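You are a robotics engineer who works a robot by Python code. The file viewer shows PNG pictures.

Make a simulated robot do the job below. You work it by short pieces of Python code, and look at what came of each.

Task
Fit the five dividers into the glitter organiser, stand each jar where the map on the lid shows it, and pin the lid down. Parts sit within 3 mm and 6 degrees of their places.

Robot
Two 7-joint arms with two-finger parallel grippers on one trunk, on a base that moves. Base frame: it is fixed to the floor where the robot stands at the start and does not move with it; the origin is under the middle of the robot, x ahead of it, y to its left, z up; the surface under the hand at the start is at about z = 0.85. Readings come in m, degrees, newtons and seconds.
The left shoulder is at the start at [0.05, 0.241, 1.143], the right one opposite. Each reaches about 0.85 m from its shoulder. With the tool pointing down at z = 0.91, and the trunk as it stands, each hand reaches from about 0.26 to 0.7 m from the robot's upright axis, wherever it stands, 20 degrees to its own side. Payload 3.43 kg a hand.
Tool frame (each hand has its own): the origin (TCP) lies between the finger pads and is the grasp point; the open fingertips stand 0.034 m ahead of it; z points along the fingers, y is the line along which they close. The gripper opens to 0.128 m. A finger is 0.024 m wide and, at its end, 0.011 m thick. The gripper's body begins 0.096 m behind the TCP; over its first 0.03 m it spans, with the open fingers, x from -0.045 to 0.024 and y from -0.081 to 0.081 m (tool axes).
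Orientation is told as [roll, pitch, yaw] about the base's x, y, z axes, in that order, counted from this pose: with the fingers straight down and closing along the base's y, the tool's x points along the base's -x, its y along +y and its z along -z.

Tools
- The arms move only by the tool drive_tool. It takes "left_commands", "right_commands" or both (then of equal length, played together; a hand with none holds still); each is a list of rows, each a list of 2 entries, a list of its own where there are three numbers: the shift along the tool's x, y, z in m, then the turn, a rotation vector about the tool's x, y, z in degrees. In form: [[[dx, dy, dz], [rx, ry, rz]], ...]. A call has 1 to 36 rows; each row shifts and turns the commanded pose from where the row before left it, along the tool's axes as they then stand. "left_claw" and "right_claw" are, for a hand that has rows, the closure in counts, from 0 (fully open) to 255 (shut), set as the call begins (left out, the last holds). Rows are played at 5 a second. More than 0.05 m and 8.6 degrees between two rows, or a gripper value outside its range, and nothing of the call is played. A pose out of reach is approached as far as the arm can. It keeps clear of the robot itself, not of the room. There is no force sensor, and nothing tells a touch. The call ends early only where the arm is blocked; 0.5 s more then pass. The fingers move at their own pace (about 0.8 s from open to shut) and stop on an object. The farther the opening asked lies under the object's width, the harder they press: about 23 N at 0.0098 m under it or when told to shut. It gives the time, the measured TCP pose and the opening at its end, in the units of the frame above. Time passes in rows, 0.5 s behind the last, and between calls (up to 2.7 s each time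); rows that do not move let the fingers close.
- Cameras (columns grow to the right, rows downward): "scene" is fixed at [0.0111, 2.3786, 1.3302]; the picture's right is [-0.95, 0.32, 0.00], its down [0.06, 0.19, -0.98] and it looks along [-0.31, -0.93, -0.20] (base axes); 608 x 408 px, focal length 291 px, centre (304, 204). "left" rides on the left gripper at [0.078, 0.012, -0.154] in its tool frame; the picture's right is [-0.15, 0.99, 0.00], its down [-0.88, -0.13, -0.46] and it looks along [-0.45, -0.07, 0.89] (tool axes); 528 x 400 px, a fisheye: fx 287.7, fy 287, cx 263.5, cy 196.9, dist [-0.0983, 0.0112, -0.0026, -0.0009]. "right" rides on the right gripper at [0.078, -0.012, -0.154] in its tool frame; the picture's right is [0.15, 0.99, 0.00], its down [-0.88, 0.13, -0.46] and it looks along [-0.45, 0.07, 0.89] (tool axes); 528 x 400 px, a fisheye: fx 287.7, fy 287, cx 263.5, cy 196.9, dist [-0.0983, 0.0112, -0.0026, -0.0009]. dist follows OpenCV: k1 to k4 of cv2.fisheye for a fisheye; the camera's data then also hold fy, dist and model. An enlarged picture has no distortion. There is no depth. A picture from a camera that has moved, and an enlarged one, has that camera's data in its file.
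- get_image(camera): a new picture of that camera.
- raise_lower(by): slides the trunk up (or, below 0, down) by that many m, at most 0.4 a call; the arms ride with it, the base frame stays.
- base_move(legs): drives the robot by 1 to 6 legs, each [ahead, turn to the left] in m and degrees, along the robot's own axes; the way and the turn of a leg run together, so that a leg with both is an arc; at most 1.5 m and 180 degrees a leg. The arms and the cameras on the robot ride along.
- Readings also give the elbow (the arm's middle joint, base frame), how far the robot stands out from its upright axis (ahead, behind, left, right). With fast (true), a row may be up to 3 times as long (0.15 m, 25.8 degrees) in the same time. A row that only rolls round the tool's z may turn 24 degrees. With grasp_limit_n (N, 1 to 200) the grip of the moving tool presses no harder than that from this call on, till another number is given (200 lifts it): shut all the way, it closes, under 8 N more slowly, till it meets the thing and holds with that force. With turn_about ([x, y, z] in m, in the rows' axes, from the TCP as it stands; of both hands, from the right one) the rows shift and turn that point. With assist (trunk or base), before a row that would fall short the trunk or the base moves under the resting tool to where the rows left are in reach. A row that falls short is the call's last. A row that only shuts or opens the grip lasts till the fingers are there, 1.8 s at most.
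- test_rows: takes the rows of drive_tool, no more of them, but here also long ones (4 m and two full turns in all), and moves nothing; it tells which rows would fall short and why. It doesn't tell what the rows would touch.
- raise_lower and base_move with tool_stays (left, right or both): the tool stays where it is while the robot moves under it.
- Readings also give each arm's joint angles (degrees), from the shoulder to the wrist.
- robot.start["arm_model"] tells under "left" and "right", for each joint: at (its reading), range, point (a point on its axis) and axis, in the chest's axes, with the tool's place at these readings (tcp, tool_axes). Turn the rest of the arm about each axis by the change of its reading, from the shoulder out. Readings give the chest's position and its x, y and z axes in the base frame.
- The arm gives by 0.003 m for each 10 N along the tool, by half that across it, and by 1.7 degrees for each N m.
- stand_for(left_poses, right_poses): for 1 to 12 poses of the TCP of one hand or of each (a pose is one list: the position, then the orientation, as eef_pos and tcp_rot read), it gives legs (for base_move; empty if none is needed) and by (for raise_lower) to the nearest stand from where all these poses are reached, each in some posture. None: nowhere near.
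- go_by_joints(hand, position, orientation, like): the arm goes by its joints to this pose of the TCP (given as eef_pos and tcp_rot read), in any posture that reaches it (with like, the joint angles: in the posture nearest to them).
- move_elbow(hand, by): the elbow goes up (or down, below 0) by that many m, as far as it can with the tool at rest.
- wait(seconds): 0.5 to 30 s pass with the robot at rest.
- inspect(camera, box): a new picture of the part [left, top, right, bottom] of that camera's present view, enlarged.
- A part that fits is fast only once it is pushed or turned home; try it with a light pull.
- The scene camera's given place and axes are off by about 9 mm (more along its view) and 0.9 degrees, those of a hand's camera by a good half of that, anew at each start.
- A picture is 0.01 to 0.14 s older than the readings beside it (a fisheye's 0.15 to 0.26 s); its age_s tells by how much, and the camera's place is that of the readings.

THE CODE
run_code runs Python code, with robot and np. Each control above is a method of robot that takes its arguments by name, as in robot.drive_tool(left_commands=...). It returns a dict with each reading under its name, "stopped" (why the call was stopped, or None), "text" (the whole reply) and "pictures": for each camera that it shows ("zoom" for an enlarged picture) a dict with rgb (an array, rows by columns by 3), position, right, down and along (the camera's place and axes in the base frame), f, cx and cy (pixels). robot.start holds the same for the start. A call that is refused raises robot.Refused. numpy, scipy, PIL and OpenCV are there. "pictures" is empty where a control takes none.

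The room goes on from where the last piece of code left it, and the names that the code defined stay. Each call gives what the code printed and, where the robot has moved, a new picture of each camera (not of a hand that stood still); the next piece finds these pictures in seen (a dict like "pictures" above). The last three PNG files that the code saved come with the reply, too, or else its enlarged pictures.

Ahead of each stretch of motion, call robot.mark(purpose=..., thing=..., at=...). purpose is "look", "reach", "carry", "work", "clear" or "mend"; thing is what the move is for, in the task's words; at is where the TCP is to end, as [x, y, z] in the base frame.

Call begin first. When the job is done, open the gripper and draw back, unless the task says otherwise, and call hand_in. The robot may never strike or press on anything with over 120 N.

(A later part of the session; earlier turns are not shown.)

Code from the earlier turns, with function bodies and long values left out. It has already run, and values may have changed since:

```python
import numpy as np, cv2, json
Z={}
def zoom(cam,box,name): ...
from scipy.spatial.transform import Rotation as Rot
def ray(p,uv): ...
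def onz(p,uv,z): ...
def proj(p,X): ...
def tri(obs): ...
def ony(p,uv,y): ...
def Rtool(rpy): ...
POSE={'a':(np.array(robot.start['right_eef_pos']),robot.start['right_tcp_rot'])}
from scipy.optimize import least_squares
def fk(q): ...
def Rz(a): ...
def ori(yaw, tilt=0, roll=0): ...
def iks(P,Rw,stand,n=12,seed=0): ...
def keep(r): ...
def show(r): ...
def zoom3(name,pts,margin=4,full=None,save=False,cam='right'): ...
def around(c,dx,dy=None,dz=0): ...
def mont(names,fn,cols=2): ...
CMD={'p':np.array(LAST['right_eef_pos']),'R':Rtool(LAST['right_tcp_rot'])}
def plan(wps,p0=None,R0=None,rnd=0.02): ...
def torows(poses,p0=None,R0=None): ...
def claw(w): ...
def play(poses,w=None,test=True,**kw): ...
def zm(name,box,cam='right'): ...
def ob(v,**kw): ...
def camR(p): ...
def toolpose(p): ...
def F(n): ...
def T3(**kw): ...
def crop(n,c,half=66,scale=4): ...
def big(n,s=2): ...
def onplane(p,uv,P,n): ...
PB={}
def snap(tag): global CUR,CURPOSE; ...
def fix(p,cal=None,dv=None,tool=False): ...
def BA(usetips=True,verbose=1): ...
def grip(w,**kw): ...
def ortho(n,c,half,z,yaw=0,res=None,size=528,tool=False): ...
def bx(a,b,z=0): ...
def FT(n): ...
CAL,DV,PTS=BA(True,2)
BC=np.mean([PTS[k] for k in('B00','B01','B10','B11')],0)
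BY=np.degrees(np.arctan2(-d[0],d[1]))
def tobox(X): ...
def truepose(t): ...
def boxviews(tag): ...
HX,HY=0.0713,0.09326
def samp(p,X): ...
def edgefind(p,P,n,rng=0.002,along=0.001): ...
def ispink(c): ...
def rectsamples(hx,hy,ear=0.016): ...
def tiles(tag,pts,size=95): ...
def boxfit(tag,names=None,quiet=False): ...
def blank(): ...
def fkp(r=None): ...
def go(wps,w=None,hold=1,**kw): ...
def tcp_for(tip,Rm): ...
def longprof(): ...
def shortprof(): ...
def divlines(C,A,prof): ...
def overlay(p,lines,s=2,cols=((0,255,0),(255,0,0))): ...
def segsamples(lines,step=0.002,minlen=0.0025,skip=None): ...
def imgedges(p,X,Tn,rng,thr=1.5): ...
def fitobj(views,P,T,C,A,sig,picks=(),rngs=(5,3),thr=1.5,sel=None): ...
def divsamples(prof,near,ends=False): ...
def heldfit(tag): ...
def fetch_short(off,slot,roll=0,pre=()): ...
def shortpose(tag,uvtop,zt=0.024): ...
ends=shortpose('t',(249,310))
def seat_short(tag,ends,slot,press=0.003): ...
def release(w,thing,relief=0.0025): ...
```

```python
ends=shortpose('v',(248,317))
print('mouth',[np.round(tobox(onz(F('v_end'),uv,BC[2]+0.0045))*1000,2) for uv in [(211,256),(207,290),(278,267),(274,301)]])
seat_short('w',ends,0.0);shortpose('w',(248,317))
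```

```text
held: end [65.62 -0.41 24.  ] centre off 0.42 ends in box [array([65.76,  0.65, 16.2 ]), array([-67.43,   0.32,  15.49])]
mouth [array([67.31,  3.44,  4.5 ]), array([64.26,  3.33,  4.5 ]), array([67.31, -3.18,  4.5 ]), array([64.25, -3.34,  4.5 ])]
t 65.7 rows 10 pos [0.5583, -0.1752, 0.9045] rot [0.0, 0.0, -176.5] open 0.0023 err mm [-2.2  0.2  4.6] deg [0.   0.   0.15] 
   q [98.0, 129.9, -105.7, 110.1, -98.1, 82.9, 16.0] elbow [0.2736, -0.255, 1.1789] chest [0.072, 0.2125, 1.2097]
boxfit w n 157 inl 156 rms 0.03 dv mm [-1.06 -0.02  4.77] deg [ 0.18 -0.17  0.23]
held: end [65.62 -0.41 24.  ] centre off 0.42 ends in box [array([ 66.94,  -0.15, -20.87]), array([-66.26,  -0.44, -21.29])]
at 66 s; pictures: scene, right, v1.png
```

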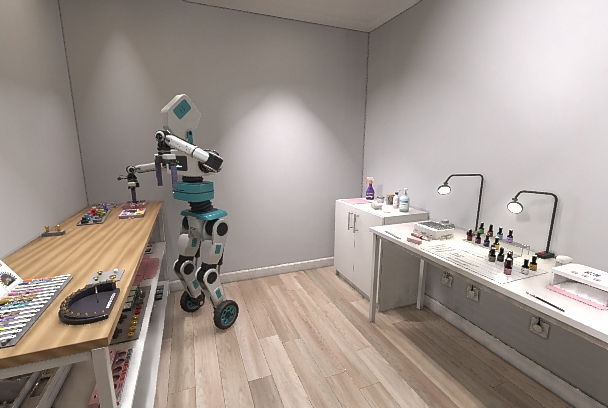

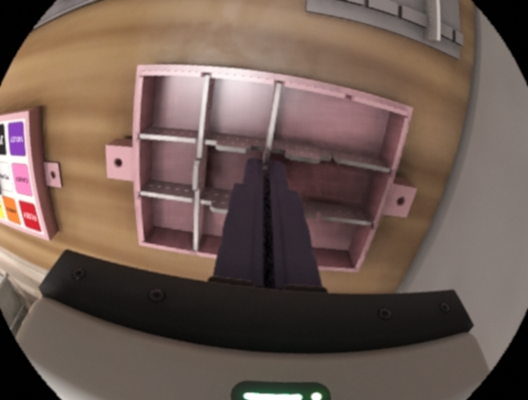

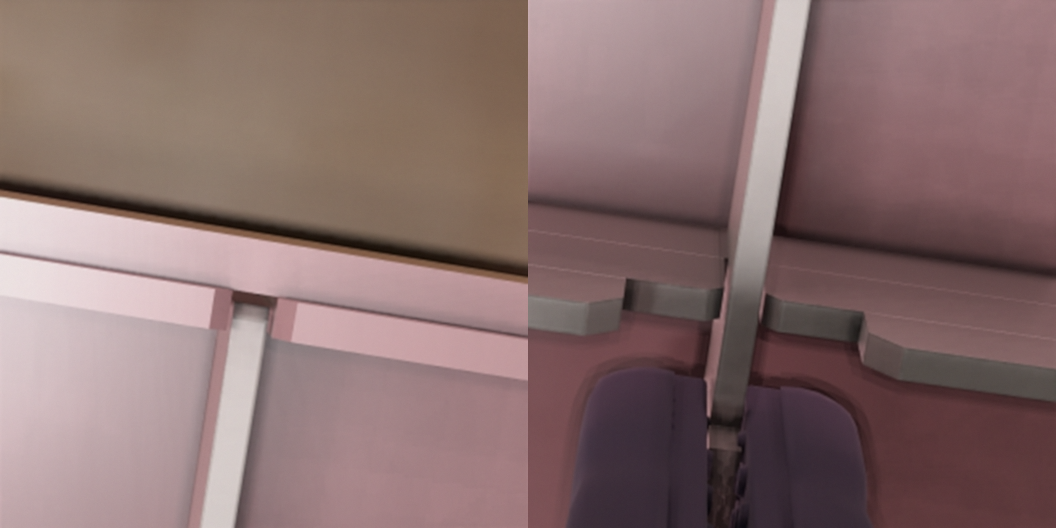

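```python
release(0.018,'short divider',0.003)
fetch_short(-0.0555+0.0005,-0.044,roll=-3.5,pre=[(CMD['p']+[0,0,0.04],CMD['R'].copy(),0.02)])
snap('x');boxfit('x');zm('x_end',[250,50,310,110]);zm('x_tab',[240,110,310,180]);mont(['x_end','x_tab'],'v1.png')
```

```text
t 66.5 rows 3 pos [0.5587, -0.1734, 0.9005] rot [0.0, 0.0, -176.5] open 0.0181 err mm [-1.8  2.  -2.4] deg [0.   0.   0.15] 
   q [97.9, 129.9, -105.9, 110.2, -98.2, 82.6, 16.1] elbow [0.2736, -0.255, 1.1789] chest [0.0714, 0.2126, 1.2087]
t 69.2 rows 12 pos [0.7636, -0.2629, 0.9019] rot [3.7, 0.0, -173.3] open 0.0181 err mm [-1.3  2.5 -0.4] deg [-0.2  -0.02  0.  ] 
   q [85.7, 87.1, -106.1, 38.5, -77.4, 76.2, -18.0] elbow [0.4791, -0.1683, 1.1961] chest [0.0714, 0.2127, 1.2043]
t 70.0 rows 1 pos [0.7627, -0.2639, 0.9018] rot [3.7, 0.0, -173.3] open 0.0022 err mm [-2.2  1.5 -0.5] deg [-0.2  -0.02  0.  ] 
   q [85.9, 87.2, -106.0, 38.6, -77.6, 76.3, -18.0] elbow [0.4791, -0.1683, 1.1961] chest [0.0714, 0.2127, 1.2043]
t 72.7 rows 13 pos [0.5599, -0.2174, 0.9405] rot [-0.2, -0.2, -176.2] open 0.0022 err mm [-2.4  1.4 -0.3] deg [0.19 0.21 0.35] 
   q [99.2, 131.9, -97.8, 104.6, -96.0, 90.7, 7.5] elbow [0.2647, -0.2582, 1.1728] chest [0.0734, 0.2112, 1.2096]
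boxfit x n 174 inl 174 rms 0.06 dv mm [-1.83  1.73  1.59] deg [ 0.15 -0.09  0.17]
at 73 s; pictures: scene, right, v1.png
```

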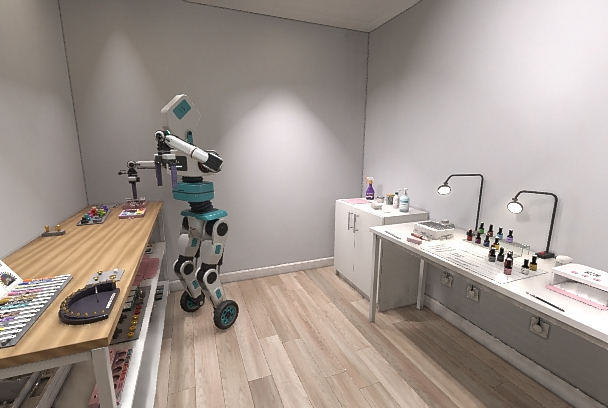

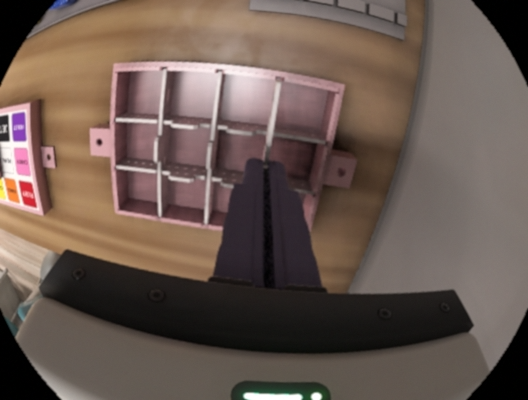

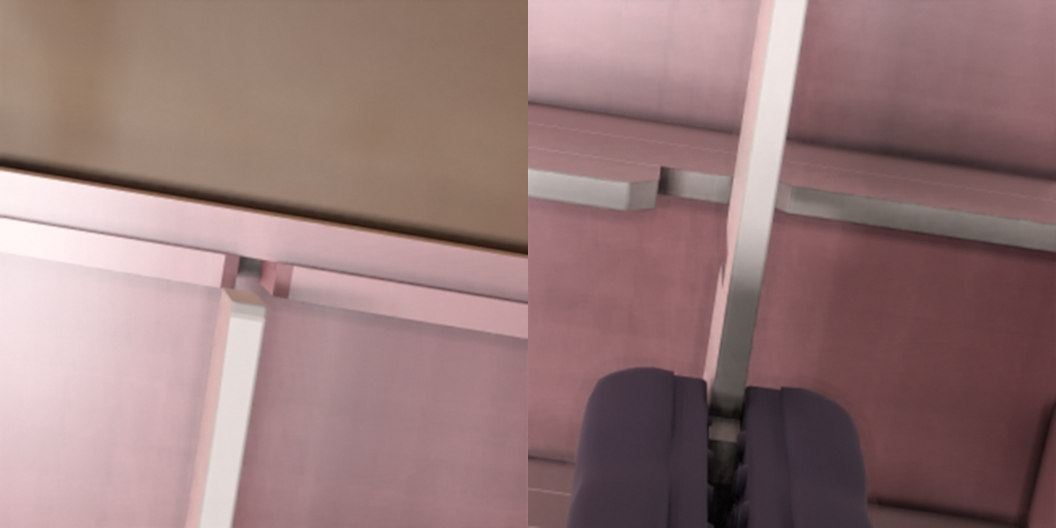

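```python
ends=shortpose('x',(246,317))
print('mouth',[np.round(tobox(onz(F('x_end'),uv,BC[2]+0.0045))*1000,2) for uv in [(225,253),(220,286),(292,265),(287,298)]])
seat_short('y',ends,-0.044,0.0025);shortpose('y',(246,317))
```

```text
held: end [65.59 -0.57 24.  ] centre off 0.39 ends in box [array([ 65.35, -41.85,  16.71]), array([-67.85, -42.24,  16.48])]
mouth [array([ 67.32, -40.38,   4.5 ]), array([ 64.34, -40.4 ,   4.5 ]), array([ 67.24, -47.04,   4.5 ]), array([ 64.26, -47.1 ,   4.5 ])]
t 74.8 rows 10 pos [0.562, -0.2186, 0.9061] rot [0.3, 0.2, -176.6] open 0.0022 err mm [-1.6  2.1  6.4] deg [-0.29 -0.22  0.06] 
   q [100.0, 131.4, -104.1, 102.8, -98.0, 85.0, 7.3] elbow [0.2661, -0.254, 1.1672] chest [0.0707, 0.2125, 1.2079]
boxfit y n 51 inl 51 rms 0.03 dv mm [-0.81 -0.89  0.2 ] deg [ 0.   -0.01  0.1 ]
held: end [65.59 -0.57 24.  ] centre off 0.39 ends in box [array([ 67.39, -46.82, -25.88]), array([-65.81, -46.78, -25.9 ])]
at 75 s; pictures: scene, right, v1.png
```

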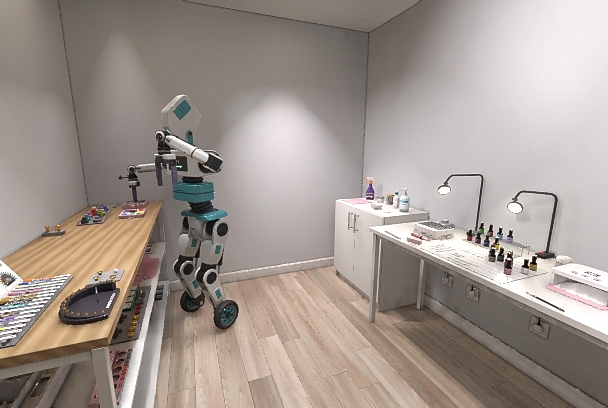

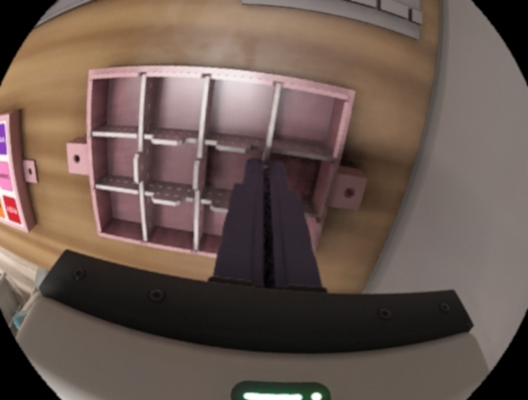

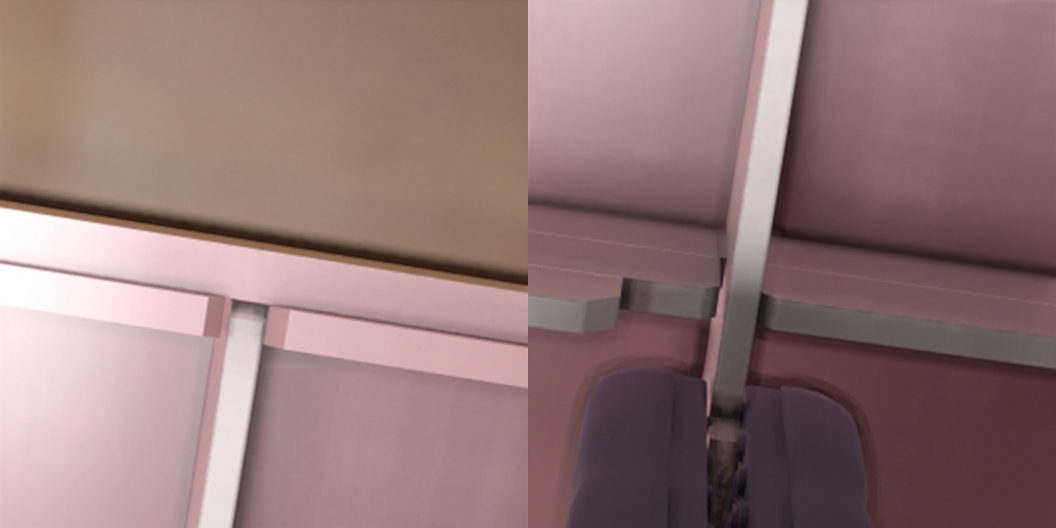

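```python
import inspect as _i
def boxfit(tag,names=None,quiet=False,dv0=None):
    A=Rz(BY);E=rectsamples(HX,HY)
    for sg in (1,-1):
        for a in (-.008,-.003,.003,.008): E.append(((a,sg*0.1173),(0,sg)))
        for b in (.099,.104,.109,.114):
            for s2 in (1,-1): E.append(((s2*0.01295,sg*b),(s2,0)))
    P=np.array([bx(a,b) for (a,b),_ in E]);N=np.array([A@[n[0],n[1],0] for _,n in E])
    if names is None: names=tiles(tag,P)
    if dv0 is None:
        e=POSE[tag][0]-PB[tag][0];dv0=np.array([-0.0005,0,max(0,e[2]-0.0005) if e[2]>0.002 else 0,0,0,0])
    dv=np.array(dv0,float)
    for it,rng in enumerate((0.003,0.0018,0.0012)):
        M=[]
        for n in names:
            p=fix(Z[n],dv=dv);uv=proj(p,P)
            for k in np.where((uv>0).all(1)&(uv<528).all(1))[0]:
                e=edgefind(p,P[k],N[k],rng)
                if e and e[1]>1.2 and ispink(e[2]) and e[2].sum()>e[3].sum(): M.append((n,proj(p,P[k]+N[k]*e[0])[0],k))
        by={n:[m for m in M if m[0]==n] for n in names}
        def res(d):
            o=[]
            for n,l in by.items():
                if not l: continue
                p=fix(Z[n],dv=d);uv=np.array([m[1] for m in l]);ks=[m[2] for m in l]
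                D=np.outer((uv[:,0]-p['cx'])/p['f'],p['right'])+np.outer((uv[:,1]-p['cy'])/p['f'],p['down'])+p['along']
                X=p['position']+D*((BC[2]-p['position'][2])/D[:,2])[:,None]
                o.append(((X-P[ks])*N[ks]).sum(1)/0.00015)
            return np.concatenate(o)
        s=least_squares(lambda d:np.r_[res(d),d[:3]/0.005,d[3:5]/0.001,d[5]/0.004],dv,x_scale=1e-3,loss='cauchy');dv=s.x
    rr=res(dv)*0.15;DV[tag]=dv
    if not quiet: print('boxfit',tag,'n',len(rr),'inl',int((abs(rr)<0.3).sum()),'rms %.2f'%np.sqrt(np.mean(rr[abs(rr)<0.3]**2)),'dv mm',np.round(dv[:3]*1000,2),'deg',np.round(np.degrees(dv[3:]),2))
    return dv
boxfit('y');shortpose('y',(246,317))
zm('y_a',[85,60,215,190]);zm('y_b',[85,140,215,265])
p=F('y_a');Ls=[l for s in (0.044,0,-0.044) for l in divlines(bx(0,s),Rz(BY),shortprof())]+[l for s in(.022,-.022) for l in divlines(bx(s,0),Rz(BY+90),longprof())]
mont([overlay(F('y_a'),Ls),overlay(F('y_b'),Ls)],'v1.png')
```

```text
boxfit y n 176 inl 176 rms 0.03 dv mm [-0.84  1.45  7.24] deg [ 0.1  -0.29  0.1 ]
held: end [65.59 -0.57 24.  ] centre off 0.39 ends in box [array([ 67.73, -44.41, -18.51]), array([-65.47, -44.38, -19.2 ])]
at 75 s; pictures: none, as the robot has not moved
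```

```python
JN=['VIOLET','AZURE','LEMON','JADE','COCOA','PEWTER','PEARL','AMBER','RUBY','CANDY','AQUA','JET']
JV=dict(VIOLET='e_jars',AZURE='e_jars',PEARL='e_jars',AMBER='e_jars',LEMON='d_jarsB',JADE='d_jarsB',RUBY='d_jarsB',CANDY='d_jarsB',COCOA='d_jarsA',PEWTER='d_jarsA',AQUA='d_jarsA',JET='d_jarsA')
for k in JN: print(k,PTS[k])
ims=[]
for k in JN:
    im=ortho(JV[k],PTS[k],0.032,0.8925,BY,size=260).copy();cv2.drawMarker(im,(130,130),(0,0,0),cv2.MARKER_CROSS,8);ims.append(im)
mont(ims,'v1.png',4)
LC=np.mean([PTS[k] for k in('Lr','Lj','La','Lv')],0);d=(PTS['Lj']-PTS['Lr'])+(PTS['La']-PTS['Lv']);LY=np.degrees(np.arctan2(-d[0],d[1]));print(LC,LY,np.linalg.norm(d)/2)
def lx(a,b,z=0): return LC+Rz(LY)@np.array([a,b,z])
mont([ortho('d_lid',lx(0,0.1065),0.022,0.8545,LY,size=352),ortho('a_lid2',lx(0,-0.1065),0.022,0.8545,LY,size=352),ortho('e_lid',lx(0,-0.1065),0.022,0.8545,LY,size=352),ortho('h_ear',bx(0,0.1065),0.022,BC[2],BY,size=352),ortho('a_boxL',bx(0,-0.1065),0.022,BC[2],BY,size=352),ortho('e_boxF',bx(0,-0.1065),0.022,BC[2],BY,size=352)],'v2.png',3)
```

```text
VIOLET [ 0.7272 -0.0467  0.8927]
AZURE [0.716  0.0287 0.8928]
LEMON [0.7037 0.0912 0.8925]
JADE [0.7033 0.1481 0.892 ]
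COCOA [0.6866 0.2241 0.894 ]
PEWTER [0.6743 0.292  0.892 ]
PEARL [ 0.7865 -0.0276  0.8928]
AMBER [0.7708 0.0253 0.8929]
RUBY [0.7576 0.0842 0.8929]
CANDY [0.7631 0.1455 0.8919]
AQUA [0.7483 0.2334 0.8926]
JET [0.7383 0.2984 0.8934]
[0.5087 0.1357 0.8736] 4.35278726237407 0.18588811462952384
at 75 s; pictures: v1.png, v2.png
```

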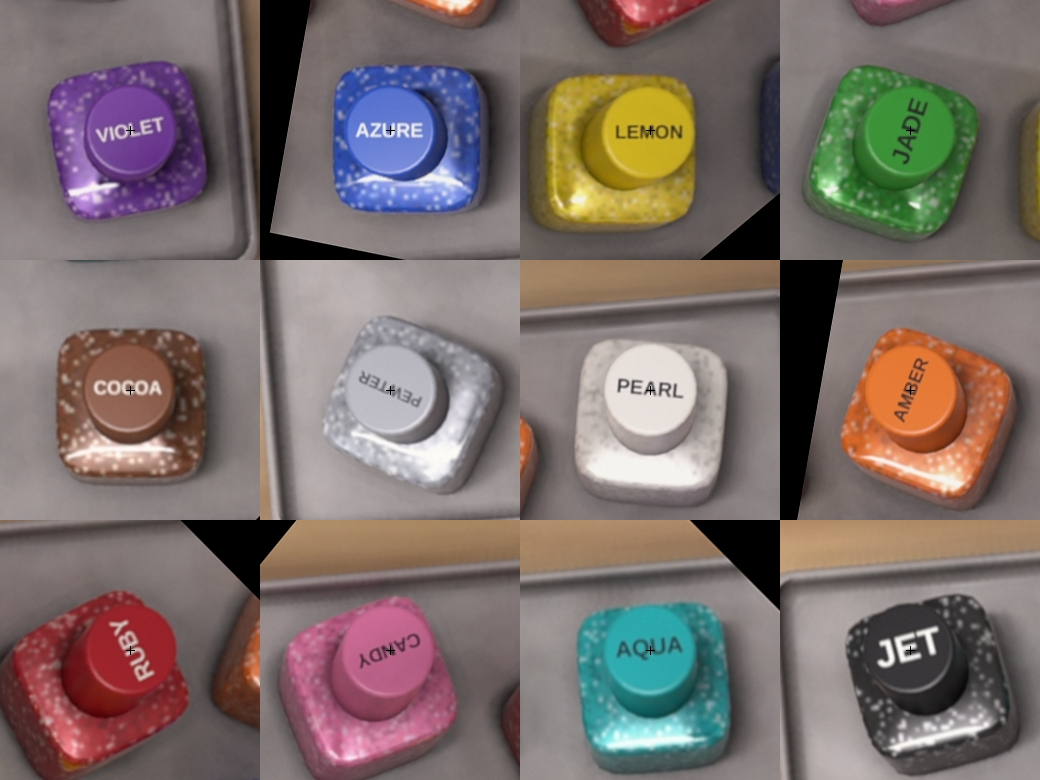

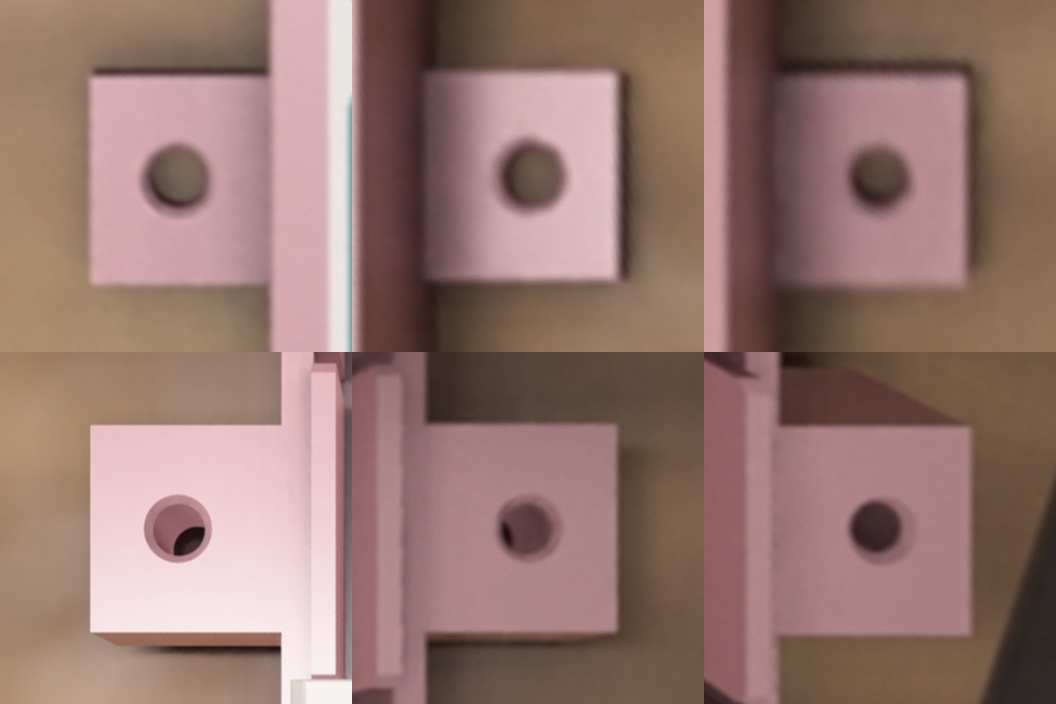

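```python
def rsq(h,r,n=6):
    P=[]
    for k,(a,b) in enumerate([(1,1),(-1,1),(-1,-1),(1,-1)]):
        for t in np.linspace(0,np.pi/2,n): P.append([a*(h-r)+r*np.cos(t+k*np.pi/2),b*(h-r)+r*np.sin(t+k*np.pi/2)])
    return np.array(P+[P[0]])
def circ(r,n=40): t=np.linspace(0,2*np.pi,n);return np.c_[r*np.cos(t),r*np.sin(t)]
def jarlines(C,A,h=0.0195,r=0.008,zs=(-0.017,-0.038),rc=0.011,zc=(0,-0.015)):
    return [C+np.c_[circ(rc),np.full(40,z)]@A.T for z in zc]+[C+np.c_[rsq(h,r),np.full(25,z)]@A.T for z in zs]
JY=dict(VIOLET=9,AZURE=0,LEMON=0,JADE=-17,COCOA=0,PEWTER=-20,PEARL=-3,AMBER=-22,RUBY=25,CANDY=20,AQUA=2,JET=10)
def ovcrop(n,lines,C,half=88,s=3):
    p=F(n);im=overlay(p,lines,s);c=(proj(p,C)[0]*s).astype(int);im=np.pad(im,((400,400),(400,400),(0,0)))
    return im[c[1]+400-half*s:c[1]+400+half*s,c[0]+400-half*s:c[0]+400+half*s]
ims=[]
for n,k in [('e_jars','VIOLET'),('f_jars','VIOLET'),('f_jars','PEARL'),('a_jars1','PEARL')]:
    C=PTS[k];ims.append(ovcrop(n,jarlines(C,Rz(BY+JY[k])),C-[0,0,0.02]))
mont(ims,'v1.png',2)
```

```text
at 75 s; pictures: v1.png
```

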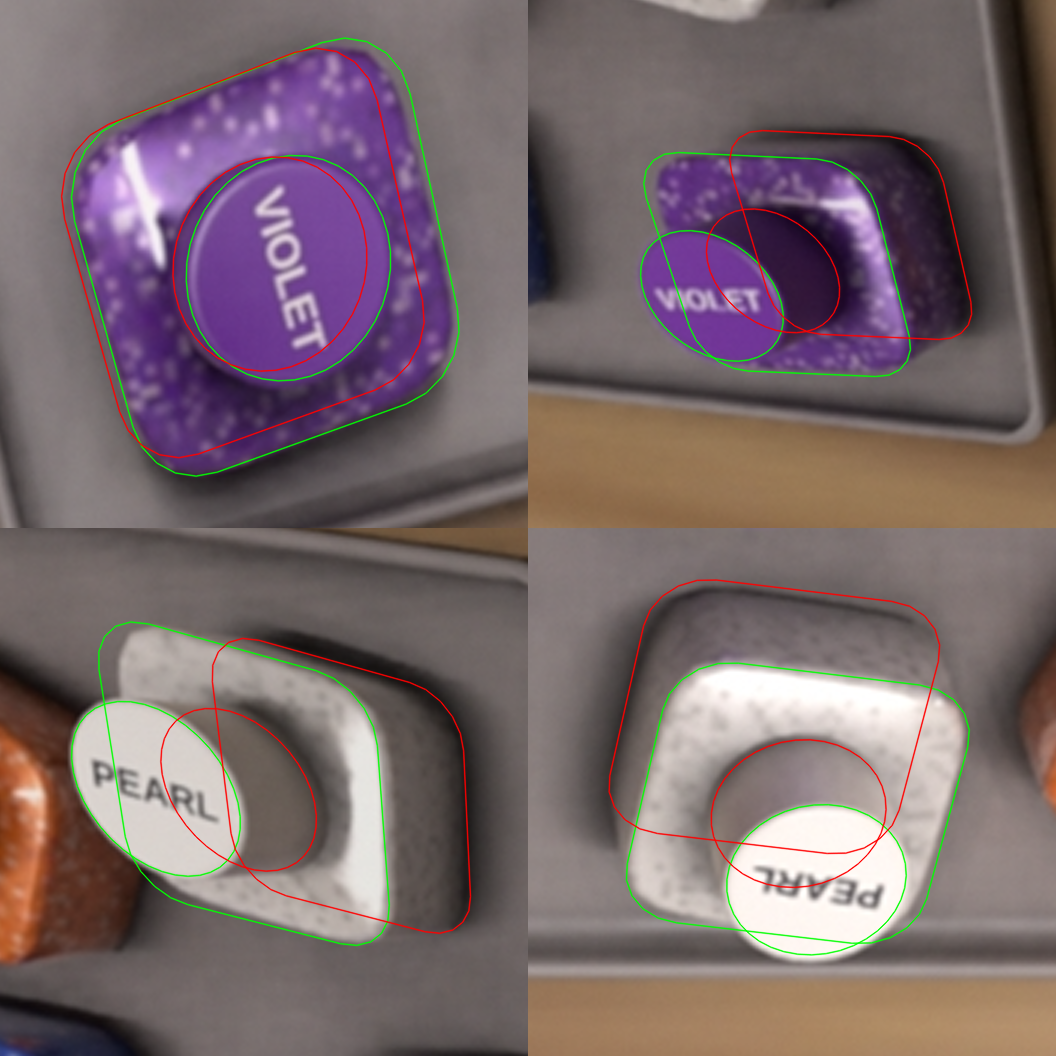

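```python
release(0.018,'short divider',0.005)
DV0=np.array([-0.0012,0.0005,0.0006]);JZ=0.8928
def jarpose(k,depth): 
    return np.array([PTS[k][0],PTS[k][1],JZ-depth+0.034])-DV0,ori(-180+BY+JY[k])
g,Rg=jarpose('VIOLET',0.009)
robot.mark(purpose='reach',thing='VIOLET jar',at=list(g))
p0=CMD['p'].copy()
r=go([(p0+[0,0,0.036],CMD['R'].copy(),0.02)],hold=0)
r=go([(g+[-0.02,-0.02,0.03],Rg,0.045),(g+[0,0,0.022],Rg,0.018)],w=0.031,hold=3)
snap('V0');boxfit('V0')
zm('V0_j',[225,115,310,200]);mont(['V0_j'],'v1.png',1)
```

```text
t 75.7 rows 3 pos [0.5621, -0.2193, 0.9028] rot [0.0, -0.1, -176.5] open 0.0183 err mm [-1.5  1.4 -1.9] deg [-0.01  0.1   0.16] 
   q [99.8, 131.4, -104.2, 102.7, -97.8, 84.9, 7.2] elbow [0.2661, -0.254, 1.1672] chest [0.0725, 0.2128, 1.2059]
t 76.8 rows 3 pos [0.5621, -0.2188, 0.9398] rot [0.0, -0.1, -176.5] open 0.0183 err mm [-1.5  1.9 -0.9] deg [-0.01  0.1   0.16] 
   q [99.3, 131.6, -98.0, 103.8, -96.2, 90.6, 7.3] elbow [0.2619, -0.2564, 1.1746] chest [0.0723, 0.2121, 1.2086]
t 79.1 rows 11 pos [0.7282, -0.0471, 0.9377] rot [-0.1, -0.1, -167.5] open 0.0312 err mm [-0.2  0.1 -1.5] deg [0.08 0.12 0.05] 
   q [96.8, 91.6, -102.3, 84.4, -89.6, 84.6, 18.6] elbow [0.459, -0.1846, 1.2036] chest [0.0717, 0.2117, 1.2057]
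boxfit V0 n 20 inl 20 rms 0.01 dv mm [-0.42 -0.12  0.38] deg [-0.   -0.   -0.03]
at 79 s; pictures: scene, right, v1.png
```

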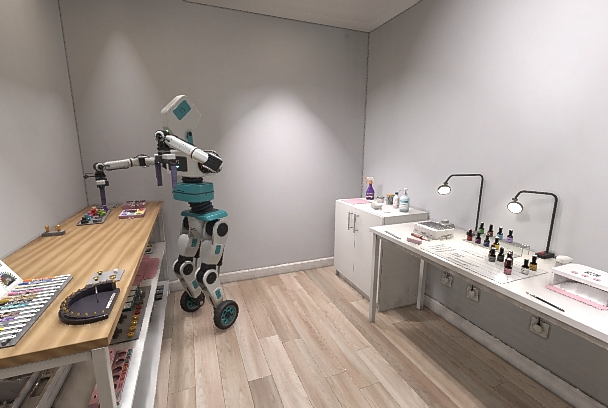

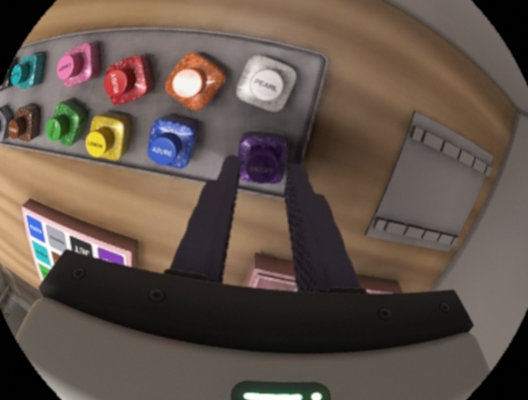

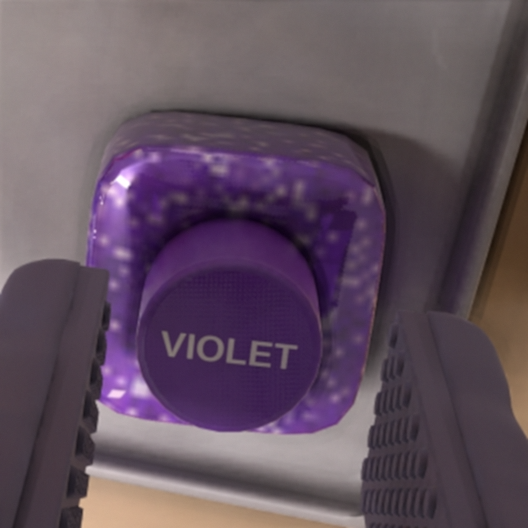

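```python
from scipy.spatial import ConvexHull
JP=dict(h=0.019,r=0.0075,H=0.0385,sh=0.0185)
def jarbody(JP):
    h,r,H,sh=JP['h'],JP['r'],JP['H'],JP['sh']
    rings=[(-H,h-0.0015),(-H+0.0005,h-0.0005),(-H+0.0015,h),(-sh-0.002,h),(-sh-0.0006,h-0.0006),(-sh+0.0003,h-0.002)]
    return np.vstack([np.c_[rsq(a,r-(h-a),9)[:-1],np.full(36,z)] for z,a in rings])
def jarsil(p,C,A,JP,step=0.0012):
    B=jarbody(JP);uv=proj(p,C+B@A.T);hv=B[ConvexHull(uv).vertices];hv=np.vstack([hv,hv[:1]])
    P,T=segsamples([hv],step,0.0006)
    cap=np.vstack([np.c_[circ(0.0109,33)[:-1],np.full(32,z)] for z in(-0.0006,-0.013)]);cuv=proj(p,C+cap@A.T);hull=cuv[ConvexHull(cuv).vertices].astype(np.float32)
    keep_=np.array([cv2.pointPolygonTest(hull,tuple(map(float,u)),True)<-4 for u in proj(p,C+P@A.T)])
    ring=np.c_[circ(0.0109,61),np.full(61,-0.0006)];Pc,Tc=segsamples([ring],0.002,0.0005)
    d=A.T@(p['position']-C);d=d[:2]/np.linalg.norm(d[:2]);kc=Pc[:,:2]@d<0.003
    return np.vstack([P[keep_],Pc[kc]]),np.vstack([T[keep_],Tc[kc]])
def fingermask(p,X,w):
    """True where the point is not hidden by a finger"""
    pt,Rt=PB[p['pose']];dv=DV.get(p['pose'],np.zeros(6));pt=pt+dv[:3];Rt=Rot.from_rotvec(dv[3:]).as_matrix()@Rt
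    uv=proj(p,X);ok=np.ones(len(X),bool)
    for s in(1,-1):
        c=np.array([[a*0.0125,s*(w/2+b),z] for a in(1,-1) for b,z in((-0.0005,0.0345),(0.0118,0.0345),(-0.0005,-0.09),(0.02,-0.09),(0.017,0))])
        q=proj(p,pt+c@Rt.T).astype(np.float32);hull=cv2.convexHull(q)
        ok&=np.array([cv2.pointPolygonTest(hull,tuple(map(float,u)),True)<-5 for u in uv])
    return ok
def fitjar(n,C,yaw,w,sz=0.0003,rngs=(14,7,4),draw=True,quiet=False,tilt=0.001):
    import io,contextlib
    p=F(n);A=Rz(yaw);C0=np.array(C,float);C=C0.copy();sc=p['f']/np.linalg.norm(p['position']-C)/7500
    for rng in rngs:
        P,T=jarsil(p,C,A,JP);m=fingermask(p,C+P@A.T,w)
        with contextlib.redirect_stdout(io.StringIO()) as o:
            C[2]=C0[2] if sz<0.001 else C[2]
            C,A=fitobj([p],P[m],T[m],C,A,[.003,.003,sz,tilt,tilt,.1],rngs=(max(3,int(rng*sc)),),thr=0.6)
    y=np.degrees(np.arctan2(A[1,0],A[0,0]))
    if not quiet: print(n,o.getvalue().split(' d mm')[0],'shift mm',np.round((C-C0)*1000,2),'yaw-BY %.1f'%(y-BY))
    im=None
    if draw:
        im=p['rgb'].copy()
        for u in proj(p,C+P[m]@A.T): cv2.circle(im,(int(u[0]*8-4),int(u[1]*8-4)),8,(0,255,0),-1,cv2.LINE_AA,3)
    return C,y,im
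DV['V0']=np.array([-0.0005,0,0.0003,0,0,0]);ims=[];JM={}
for k in ['VIOLET','PEARL','AMBER','AZURE','RUBY','LEMON','CANDY','JADE']:
    n='V0_'+k;zoom3(n,around([PTS[k][0],PTS[k][1],0.875],0.026,0.026,0.018),2)
    C,y,im=fitjar(n,[PTS[k][0],PTS[k][1],JZ],BY+JY[k],0.0312);ims.append(cv2.resize(im,(396,396),interpolation=cv2.INTER_AREA));JM[k]=(C,y)
mont(ims,'v1.png',4)
```

```text
V0_VIOLET fit n 113 inl 71 rms px 0.62 shift mm [ 0.17 -0.08  0.82] yaw-BY 9.8
V0_PEARL fit n 81 inl 63 rms px 0.42 shift mm [0.73 0.56 3.14] yaw-BY -4.8
V0_AMBER fit n 128 inl 69 rms px 0.67 shift mm [0.05 0.32 0.22] yaw-BY -21.3
V0_AZURE fit n 109 inl 76 rms px 0.60 shift mm [0.1  0.8  0.49] yaw-BY -0.6
V0_RUBY fit n 108 inl 65 rms px 0.63 shift mm [ 0.35 -0.26  0.14] yaw-BY 27.0
V0_LEMON fit n 71 inl 51 rms px 0.63 shift mm [0.24 0.03 1.27] yaw-BY -0.1
V0_CANDY fit n 104 inl 66 rms px 0.49 shift mm [-0.07  0.33  0.07] yaw-BY 20.9
V0_JADE fit n 107 inl 56 rms px 0.61 shift mm [-0.46  0.07  0.19] yaw-BY -17.5
at 79 s; pictures: v1.png
```

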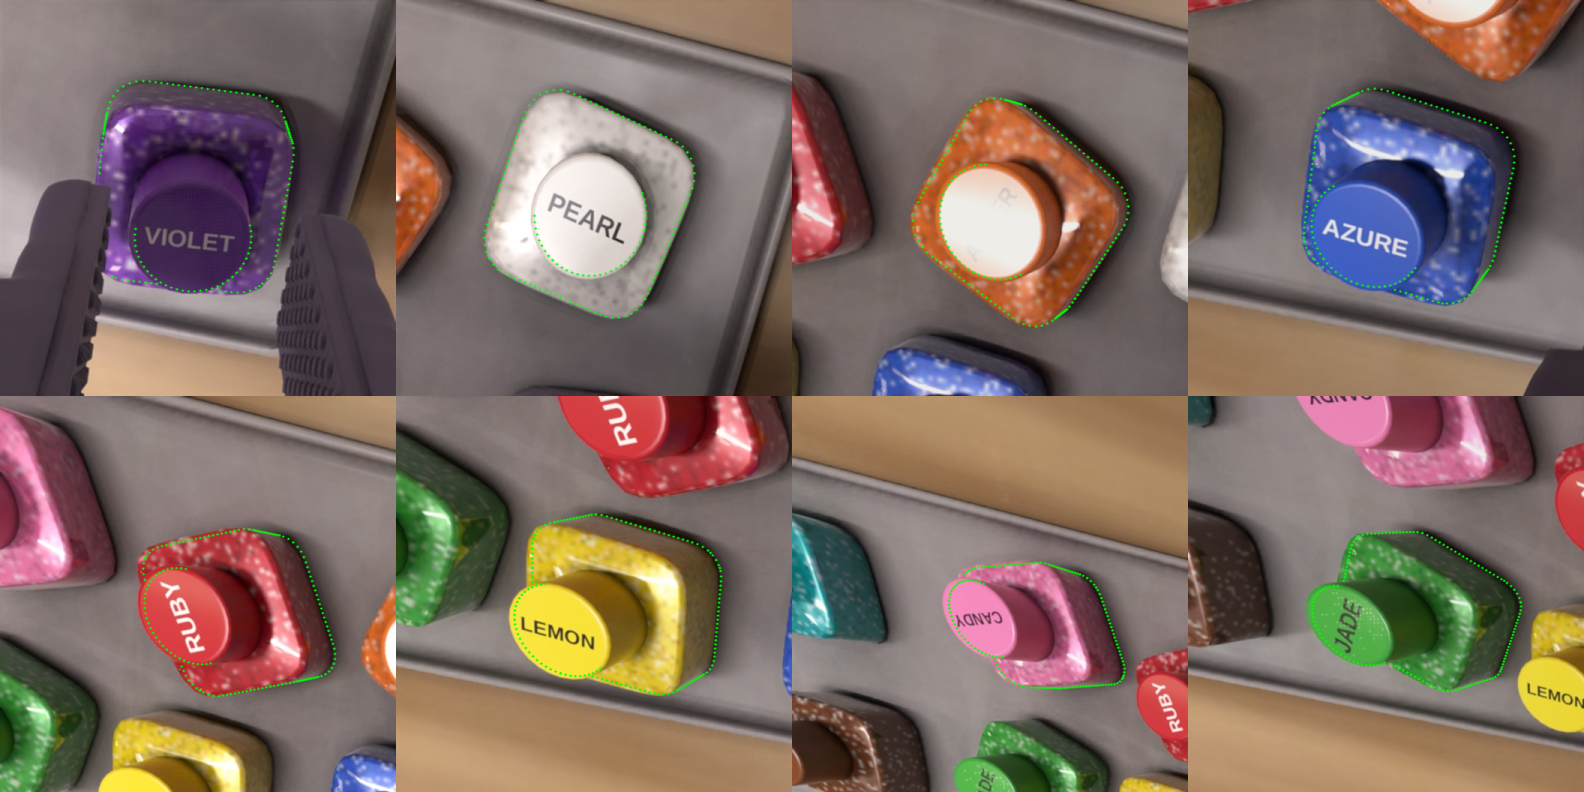

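```python
import itertools,time,io,contextlib
def jarscore(ks):
    tot=[];zs=[]
    for k in ks:
        n='V0_'+k;C,y,_=fitjar(n,JM[k][0],JM[k][1],0.0312,sz=0.002,rngs=(9,6),draw=False,quiet=True);p=F(n);A=Rz(y)
        P,T=jarsil(p,C,A,JP);m=fingermask(p,C+P@A.T,0.0312);ok,uv,nn=imgedges(p,C+P[m]@A.T,T[m]@A.T,7,0.6)
        e=((proj(p,C+P[m]@A.T)-uv)*nn).sum(1);tot.append(np.mean(np.where(ok,np.minimum(abs(e),2.5),2.5)));zs.append(C[2])
    return np.mean(tot),np.round(zs,4)
ks=['VIOLET','AMBER','AZURE','RUBY','LEMON','CANDY','JADE'];t0=time.time()
best=jarscore(ks);print(JP,best)
for rep in range(3):
    for key,st in (('H',0.0007),('sh',0.0007),('h',0.0002),('r',0.0008)):
        for sg in(1,-1):
            while True:
                JP[key]+=sg*st;s=jarscore(ks)
                if s[0]<best[0]-1e-3: best=s
                else: JP[key]-=sg*st;break
    print(JP,best,time.time()-t0)
    if time.time()-t0>40: break
```

```text
{'h': 0.019, 'r': 0.0075, 'H': 0.0385, 'sh': 0.0185} (np.float64(1.6125989817789137), array([0.896 , 0.8953, 0.8958, 0.8949, 0.8965, 0.8964, 0.8956]))
{'h': 0.0188, 'r': 0.0075, 'H': 0.0392, 'sh': 0.0185} (np.float64(1.4222368402201027), array([0.8978, 0.8949, 0.8965, 0.8955, 0.8961, 0.8975, 0.896 ])) 6.672321557998657
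{'h': 0.018600000000000002, 'r': 0.0075, 'H': 0.0392, 'sh': 0.0178} (np.float64(1.3704272327813096), array([0.8988, 0.8967, 0.8979, 0.8961, 0.8971, 0.8985, 0.8966])) 12.509804248809814
{'h': 0.018600000000000002, 'r': 0.0075, 'H': 0.0392, 'sh': 0.0178} (np.float64(1.3704272327813096), array([0.8988, 0.8967, 0.8979, 0.8961, 0.8971, 0.8985, 0.8966])) 17.269739866256714
at 79 s; pictures: none, as the robot has not moved
```

```python
JP=dict(h=0.019,r=0.0075,H=0.0395,sh=0.019)
CELL=dict(RUBY=(-1,-1.5),AMBER=(-1,-.5),LEMON=(-1,.5),JADE=(-1,1.5),CANDY=(0,-1.5),PEARL=(0,-.5),COCOA=(0,.5),AQUA=(0,1.5),VIOLET=(1,-1.5),JET=(1,-.5),PEWTER=(1,.5),AZURE=(1,1.5))
def cell(k,z=0): return bx(CELL[k][0]*0.044,CELL[k][1]*0.044,z)
for k in JM: JY[k]=JM[k][1]-BY
HELD={}
def carry_jar(k,g,Rg,depth):
    r=grip(0)
    if not 0.018<r['right_opening']<0.0235: print('odd opening');return False
    Rq=ori(-180+BY);hv=cell(k,0.012+0.0395-depth+0.034)-DV0;zc=0.9935-depth+0.009
    HELD.update(k=k,depth=depth,w=r['right_opening'])
    robot.mark(purpose='carry',thing=k+' jar',at=list(hv-[0,0,0.034]))
    d=hv-g;d[2]=0;d/=np.linalg.norm(d)
    zc=g[2]+0.056
    r=go([(g+[0,0,0.03],Rg,0.018),(np.r_[(g+d*0.008)[:2],zc-0.004],Rg,0.028),(np.r_[(hv-d*0.025)[:2],zc],Rq,0.048),(np.r_[(hv-d*0.003)[:2],zc-0.005],Rq,0.025),(hv,Rq,0.012)],hold=3)
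    return r is not None and not r['stopped']
def look_jar(tag):
    snap(tag);boxfit(tag);zm(tag+'_j',[222,112,314,204]);p_,R__=truepose(tag)
    C0=p_+R__[:,2]*(0.034-HELD['depth']);yaw=np.degrees(np.arctan2(-R__[1,0],-R__[0,0]))+180
    yaw=(yaw-BY+45)%90-45+BY
    C,y,im=fitjar(tag+'_j',C0,yaw,HELD['w']);e=tobox(C)-tobox(cell(HELD['k']))
    print('jar vs cell mm',np.round(e*1000,2),'yaw %.1f'%(y-BY),' in tool',np.round(R__.T@(C-p_)*1000,2))
    o=ortho(tag+'_j',C,0.03,C[2],BY).copy();cv2.drawMarker(o,(264,264),(0,255,0),cv2.MARKER_CROSS,30);cv2.circle(o,(264,264),int(264*11/30),(0,255,0),1)
    mont([im,o],'v1.png');return e,y-BY
g,Rg=jarpose('VIOLET',0.009);g[:2]=CMD['p'][:2]+[-0.0006,0.0003]
r=go([(g,Rg,0.01)],hold=0)
if carry_jar('VIOLET',g,Rg,0.009): e,y=look_jar('V1')
```

```text
t 80.4 rows 4 pos [0.7251, -0.0457, 0.9161] rot [-0.1, -0.2, -166.6] open 0.0312 err mm [-2.7  1.2 -1.1] deg [0.05 0.22 0.19] 
   q [94.3, 91.0, -103.9, 84.0, -89.0, 80.6, 17.7] elbow [0.4655, -0.1811, 1.202] chest [0.0717, 0.2117, 1.2058]
t 81.1 rows 1 pos [0.7252, -0.0456, 0.9161] rot [0.0, -0.2, -166.6] open 0.0215 err mm [-2.6  1.3 -1.1] deg [-0.05  0.19  0.19] 
   q [94.3, 91.0, -103.9, 84.0, -89.0, 80.6, 17.8] elbow [0.4655, -0.1811, 1.202] chest [0.0717, 0.2117, 1.2058]
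t 83.8 rows 13 pos [0.6084, -0.2375, 0.9531] rot [0.3, 0.0, -176.3] open 0.0215 err mm [-0.3  1.2 -2.6] deg [-0.3  -0.02  0.25] 
   q [103.5, 123.7, -97.0, 91.9, -97.6, 94.5, 3.0] elbow [0.3094, -0.2533, 1.1692] chest [0.0736, 0.2112, 1.2084]
boxfit V1 n 151 inl 151 rms 0.04 dv mm [-0.01  0.14 -0.7 ] deg [-0.23 -0.16  0.01]
V1_j fit n 70 inl 48 rms px 0.53 shift mm [ 0.4  -0.07  1.61] yaw-BY 1.0
jar vs cell mm [ 1.63 -0.62 51.81] yaw 1.0  in tool [ 0.4   0.1  23.39]
at 84 s; pictures: scene, right, v1.png
```

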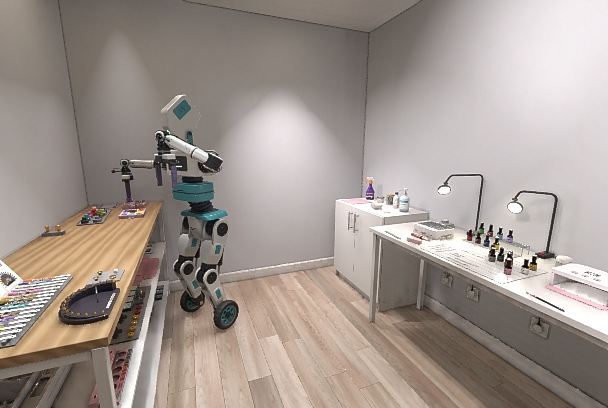

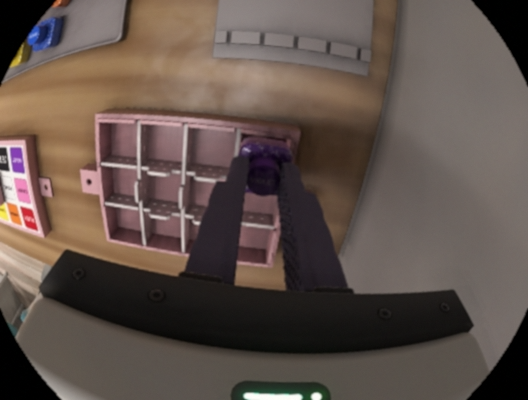

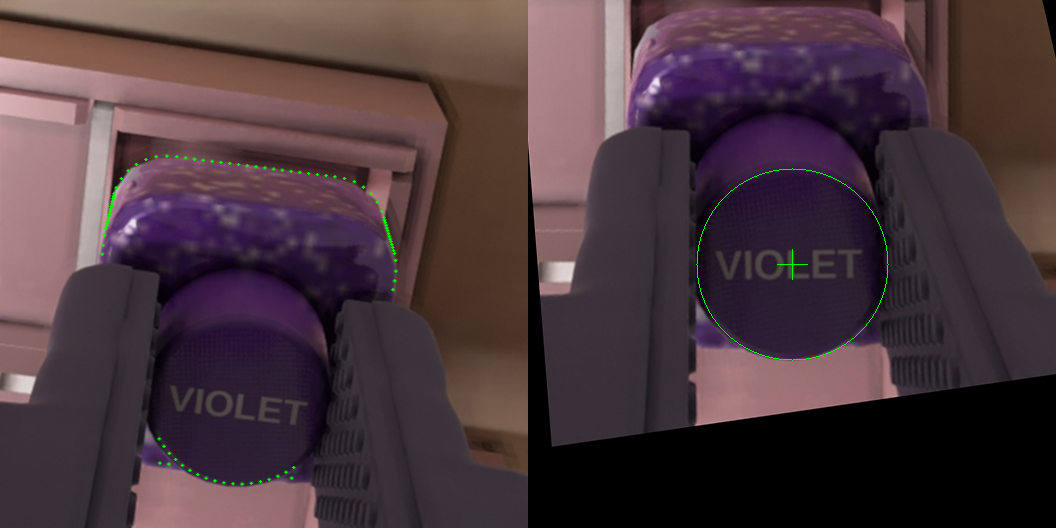

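```python
def lower_jar(tag,e,y,press=0.001,seat=0.0175):
    Rq=Rz(-y)@CMD['R'];t2=CMD['p']-Rz(BY)@np.array([e[0],e[1],0]);dz=e[2]-seat+press
    r=go([(t2-[0,0,0.005],Rq,0.007),(t2-[0,0,dz],Rq,0.008)],hold=2)
    return look_jar(tag)
e2,y2=lower_jar('V2',e-[0.0002,0,0],y*0.8,0.002)
```

```text
t 85.5 rows 8 pos [0.6057, -0.2371, 0.9184] rot [0.1, 0.1, -177.2] open 0.0215 err mm [-1.6  1.  -0.9] deg [-0.1  -0.1   0.14] 
   q [105.6, 124.6, -104.0, 91.7, -98.9, 89.1, 3.7] elbow [0.3062, -0.2494, 1.1617] chest [0.0731, 0.2114, 1.2091]
boxfit V2 n 129 inl 124 rms 0.07 dv mm [-1.33  1.28  0.58] deg [-0.19 -0.12  0.06]
V2_j fit n 50 inl 34 rms px 0.54 shift mm [1.25 0.09 1.73] yaw-BY 0.1
jar vs cell mm [-0.22  1.34 16.9 ] yaw 0.1  in tool [ 1.26 -0.02 23.27]
at 86 s; pictures: scene, right, v1.png
```

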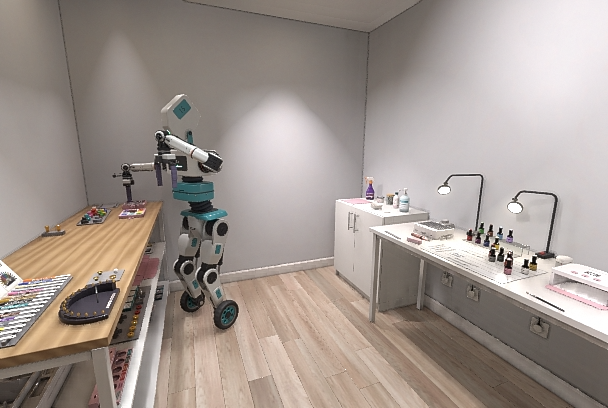

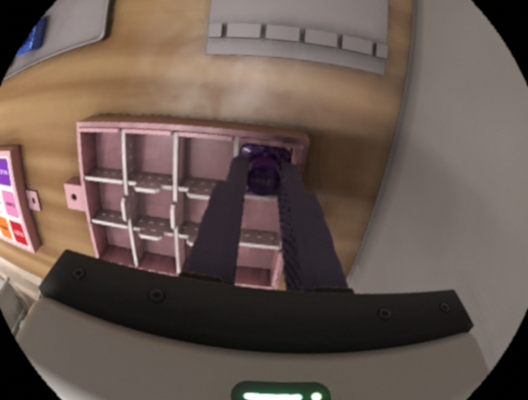

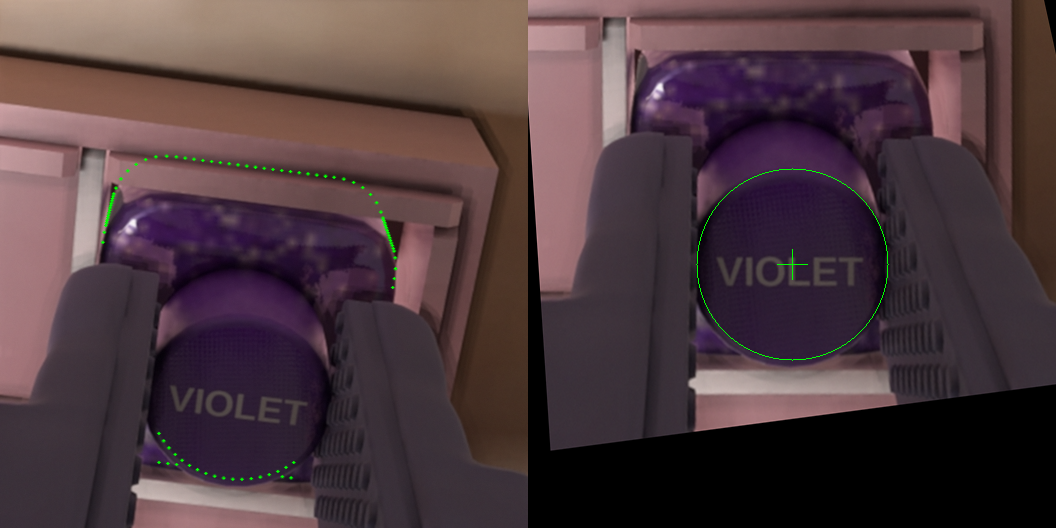

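```python
DV0=np.array([-0.0012,0.0008,0.0002]);JZ=0.8935
def fetch_jar(k,depth,prev):
    release(0.031,prev,0.0005)
    g,Rg=jarpose(k,depth);p0=CMD['p'].copy();R0=CMD['R'].copy()
    robot.mark(purpose='reach',thing=k+' jar',at=list(g))
    d=g-p0;d[2]=0;d/=np.linalg.norm(d);zc=0.955
    r=go([(np.r_[p0[:2],p0[2]+0.018],R0,0.016),(np.r_[(p0+d*0.015)[:2],zc],R0,0.03),(np.r_[(g-d*0.025)[:2],zc],Rg,0.048),(np.r_[(g-d*0.002)[:2],g[2]+0.02],Rg,0.025),(g,Rg,0.011)],hold=0)
    if r is None or r['stopped']: return False
    return carry_jar(k,g,Rg,depth)
if fetch_jar('RUBY',0.009,'VIOLET jar'):
    e,y=look_jar('R1')
    keep(robot.wait(seconds=0.5));e,y=look_jar('R1b')
```

```text
t 86.7 rows 3 pos [0.6058, -0.237, 0.9184] rot [0.1, 0.1, -177.2] open 0.0316 err mm [-1.5  1.1 -1.4] deg [-0.1  -0.1   0.14] 
   q [105.5, 124.6, -104.0, 91.7, -98.9, 89.1, 3.7] elbow [0.3062, -0.2494, 1.1617] chest [0.0731, 0.2114, 1.2091]
t 89.6 rows 13 pos [0.7573, 0.0833, 0.9172] rot [0.1, -0.4, -149.5] open 0.0316 err mm [-1.5 -0.1 -1.1] deg [-0.29  0.29  0.04] 
   q [97.1, 71.3, -109.9, 77.0, -84.6, 78.0, 12.5] elbow [0.533, -0.0997, 1.2129] chest [0.0722, 0.2118, 1.2076]
t 90.8 rows 1 pos [0.7573, 0.0831, 0.9173] rot [0.1, -0.3, -149.5] open 0.0214 err mm [-1.5 -0.3 -1. ] deg [-0.24  0.21  0.04] 
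   q [97.1, 71.3, -109.9, 77.1, -84.7, 78.0, 12.6] elbow [0.533, -0.0997, 1.2129] chest [0.0722, 0.2117, 1.2076]
t 94.3 rows 17 pos [0.5191, -0.243, 0.9548] rot [-0.1, 0.0, -176.3] open 0.0214 err mm [-1.8  1.3 -1.3] deg [0.1  0.01 0.25] 
   q [97.8, 139.9, -93.7, 107.3, -95.2, 93.1, 1.9] elbow [0.2189, -0.2528, 1.1768] chest [0.0722, 0.2123, 1.2079]
boxfit R1 n 196 inl 196 rms 0.04 dv mm [-1.2   0.85 -0.34] deg [ 0.22 -0.13  0.13]
R1_j fit n 67 inl 34 rms px 0.47 shift mm [0.4  0.22 0.17] yaw-BY 0.2
jar vs cell mm [ 0.48  0.34 51.12] yaw 0.2  in tool [ 0.41 -0.2  24.83]
boxfit R1b n 196 inl 196 rms 0.04 dv mm [-1.17  0.99 -0.29] deg [ 0.25 -0.12  0.11]
R1b_j fit n 67 inl 37 rms px 0.55 shift mm [0.75 0.42 1.68] yaw-BY 0.1
jar vs cell mm [ 0.88  0.67 52.69] yaw 0.1  in tool [ 0.78 -0.38 23.32]
at 95 s; pictures: scene, right, v1.png
```

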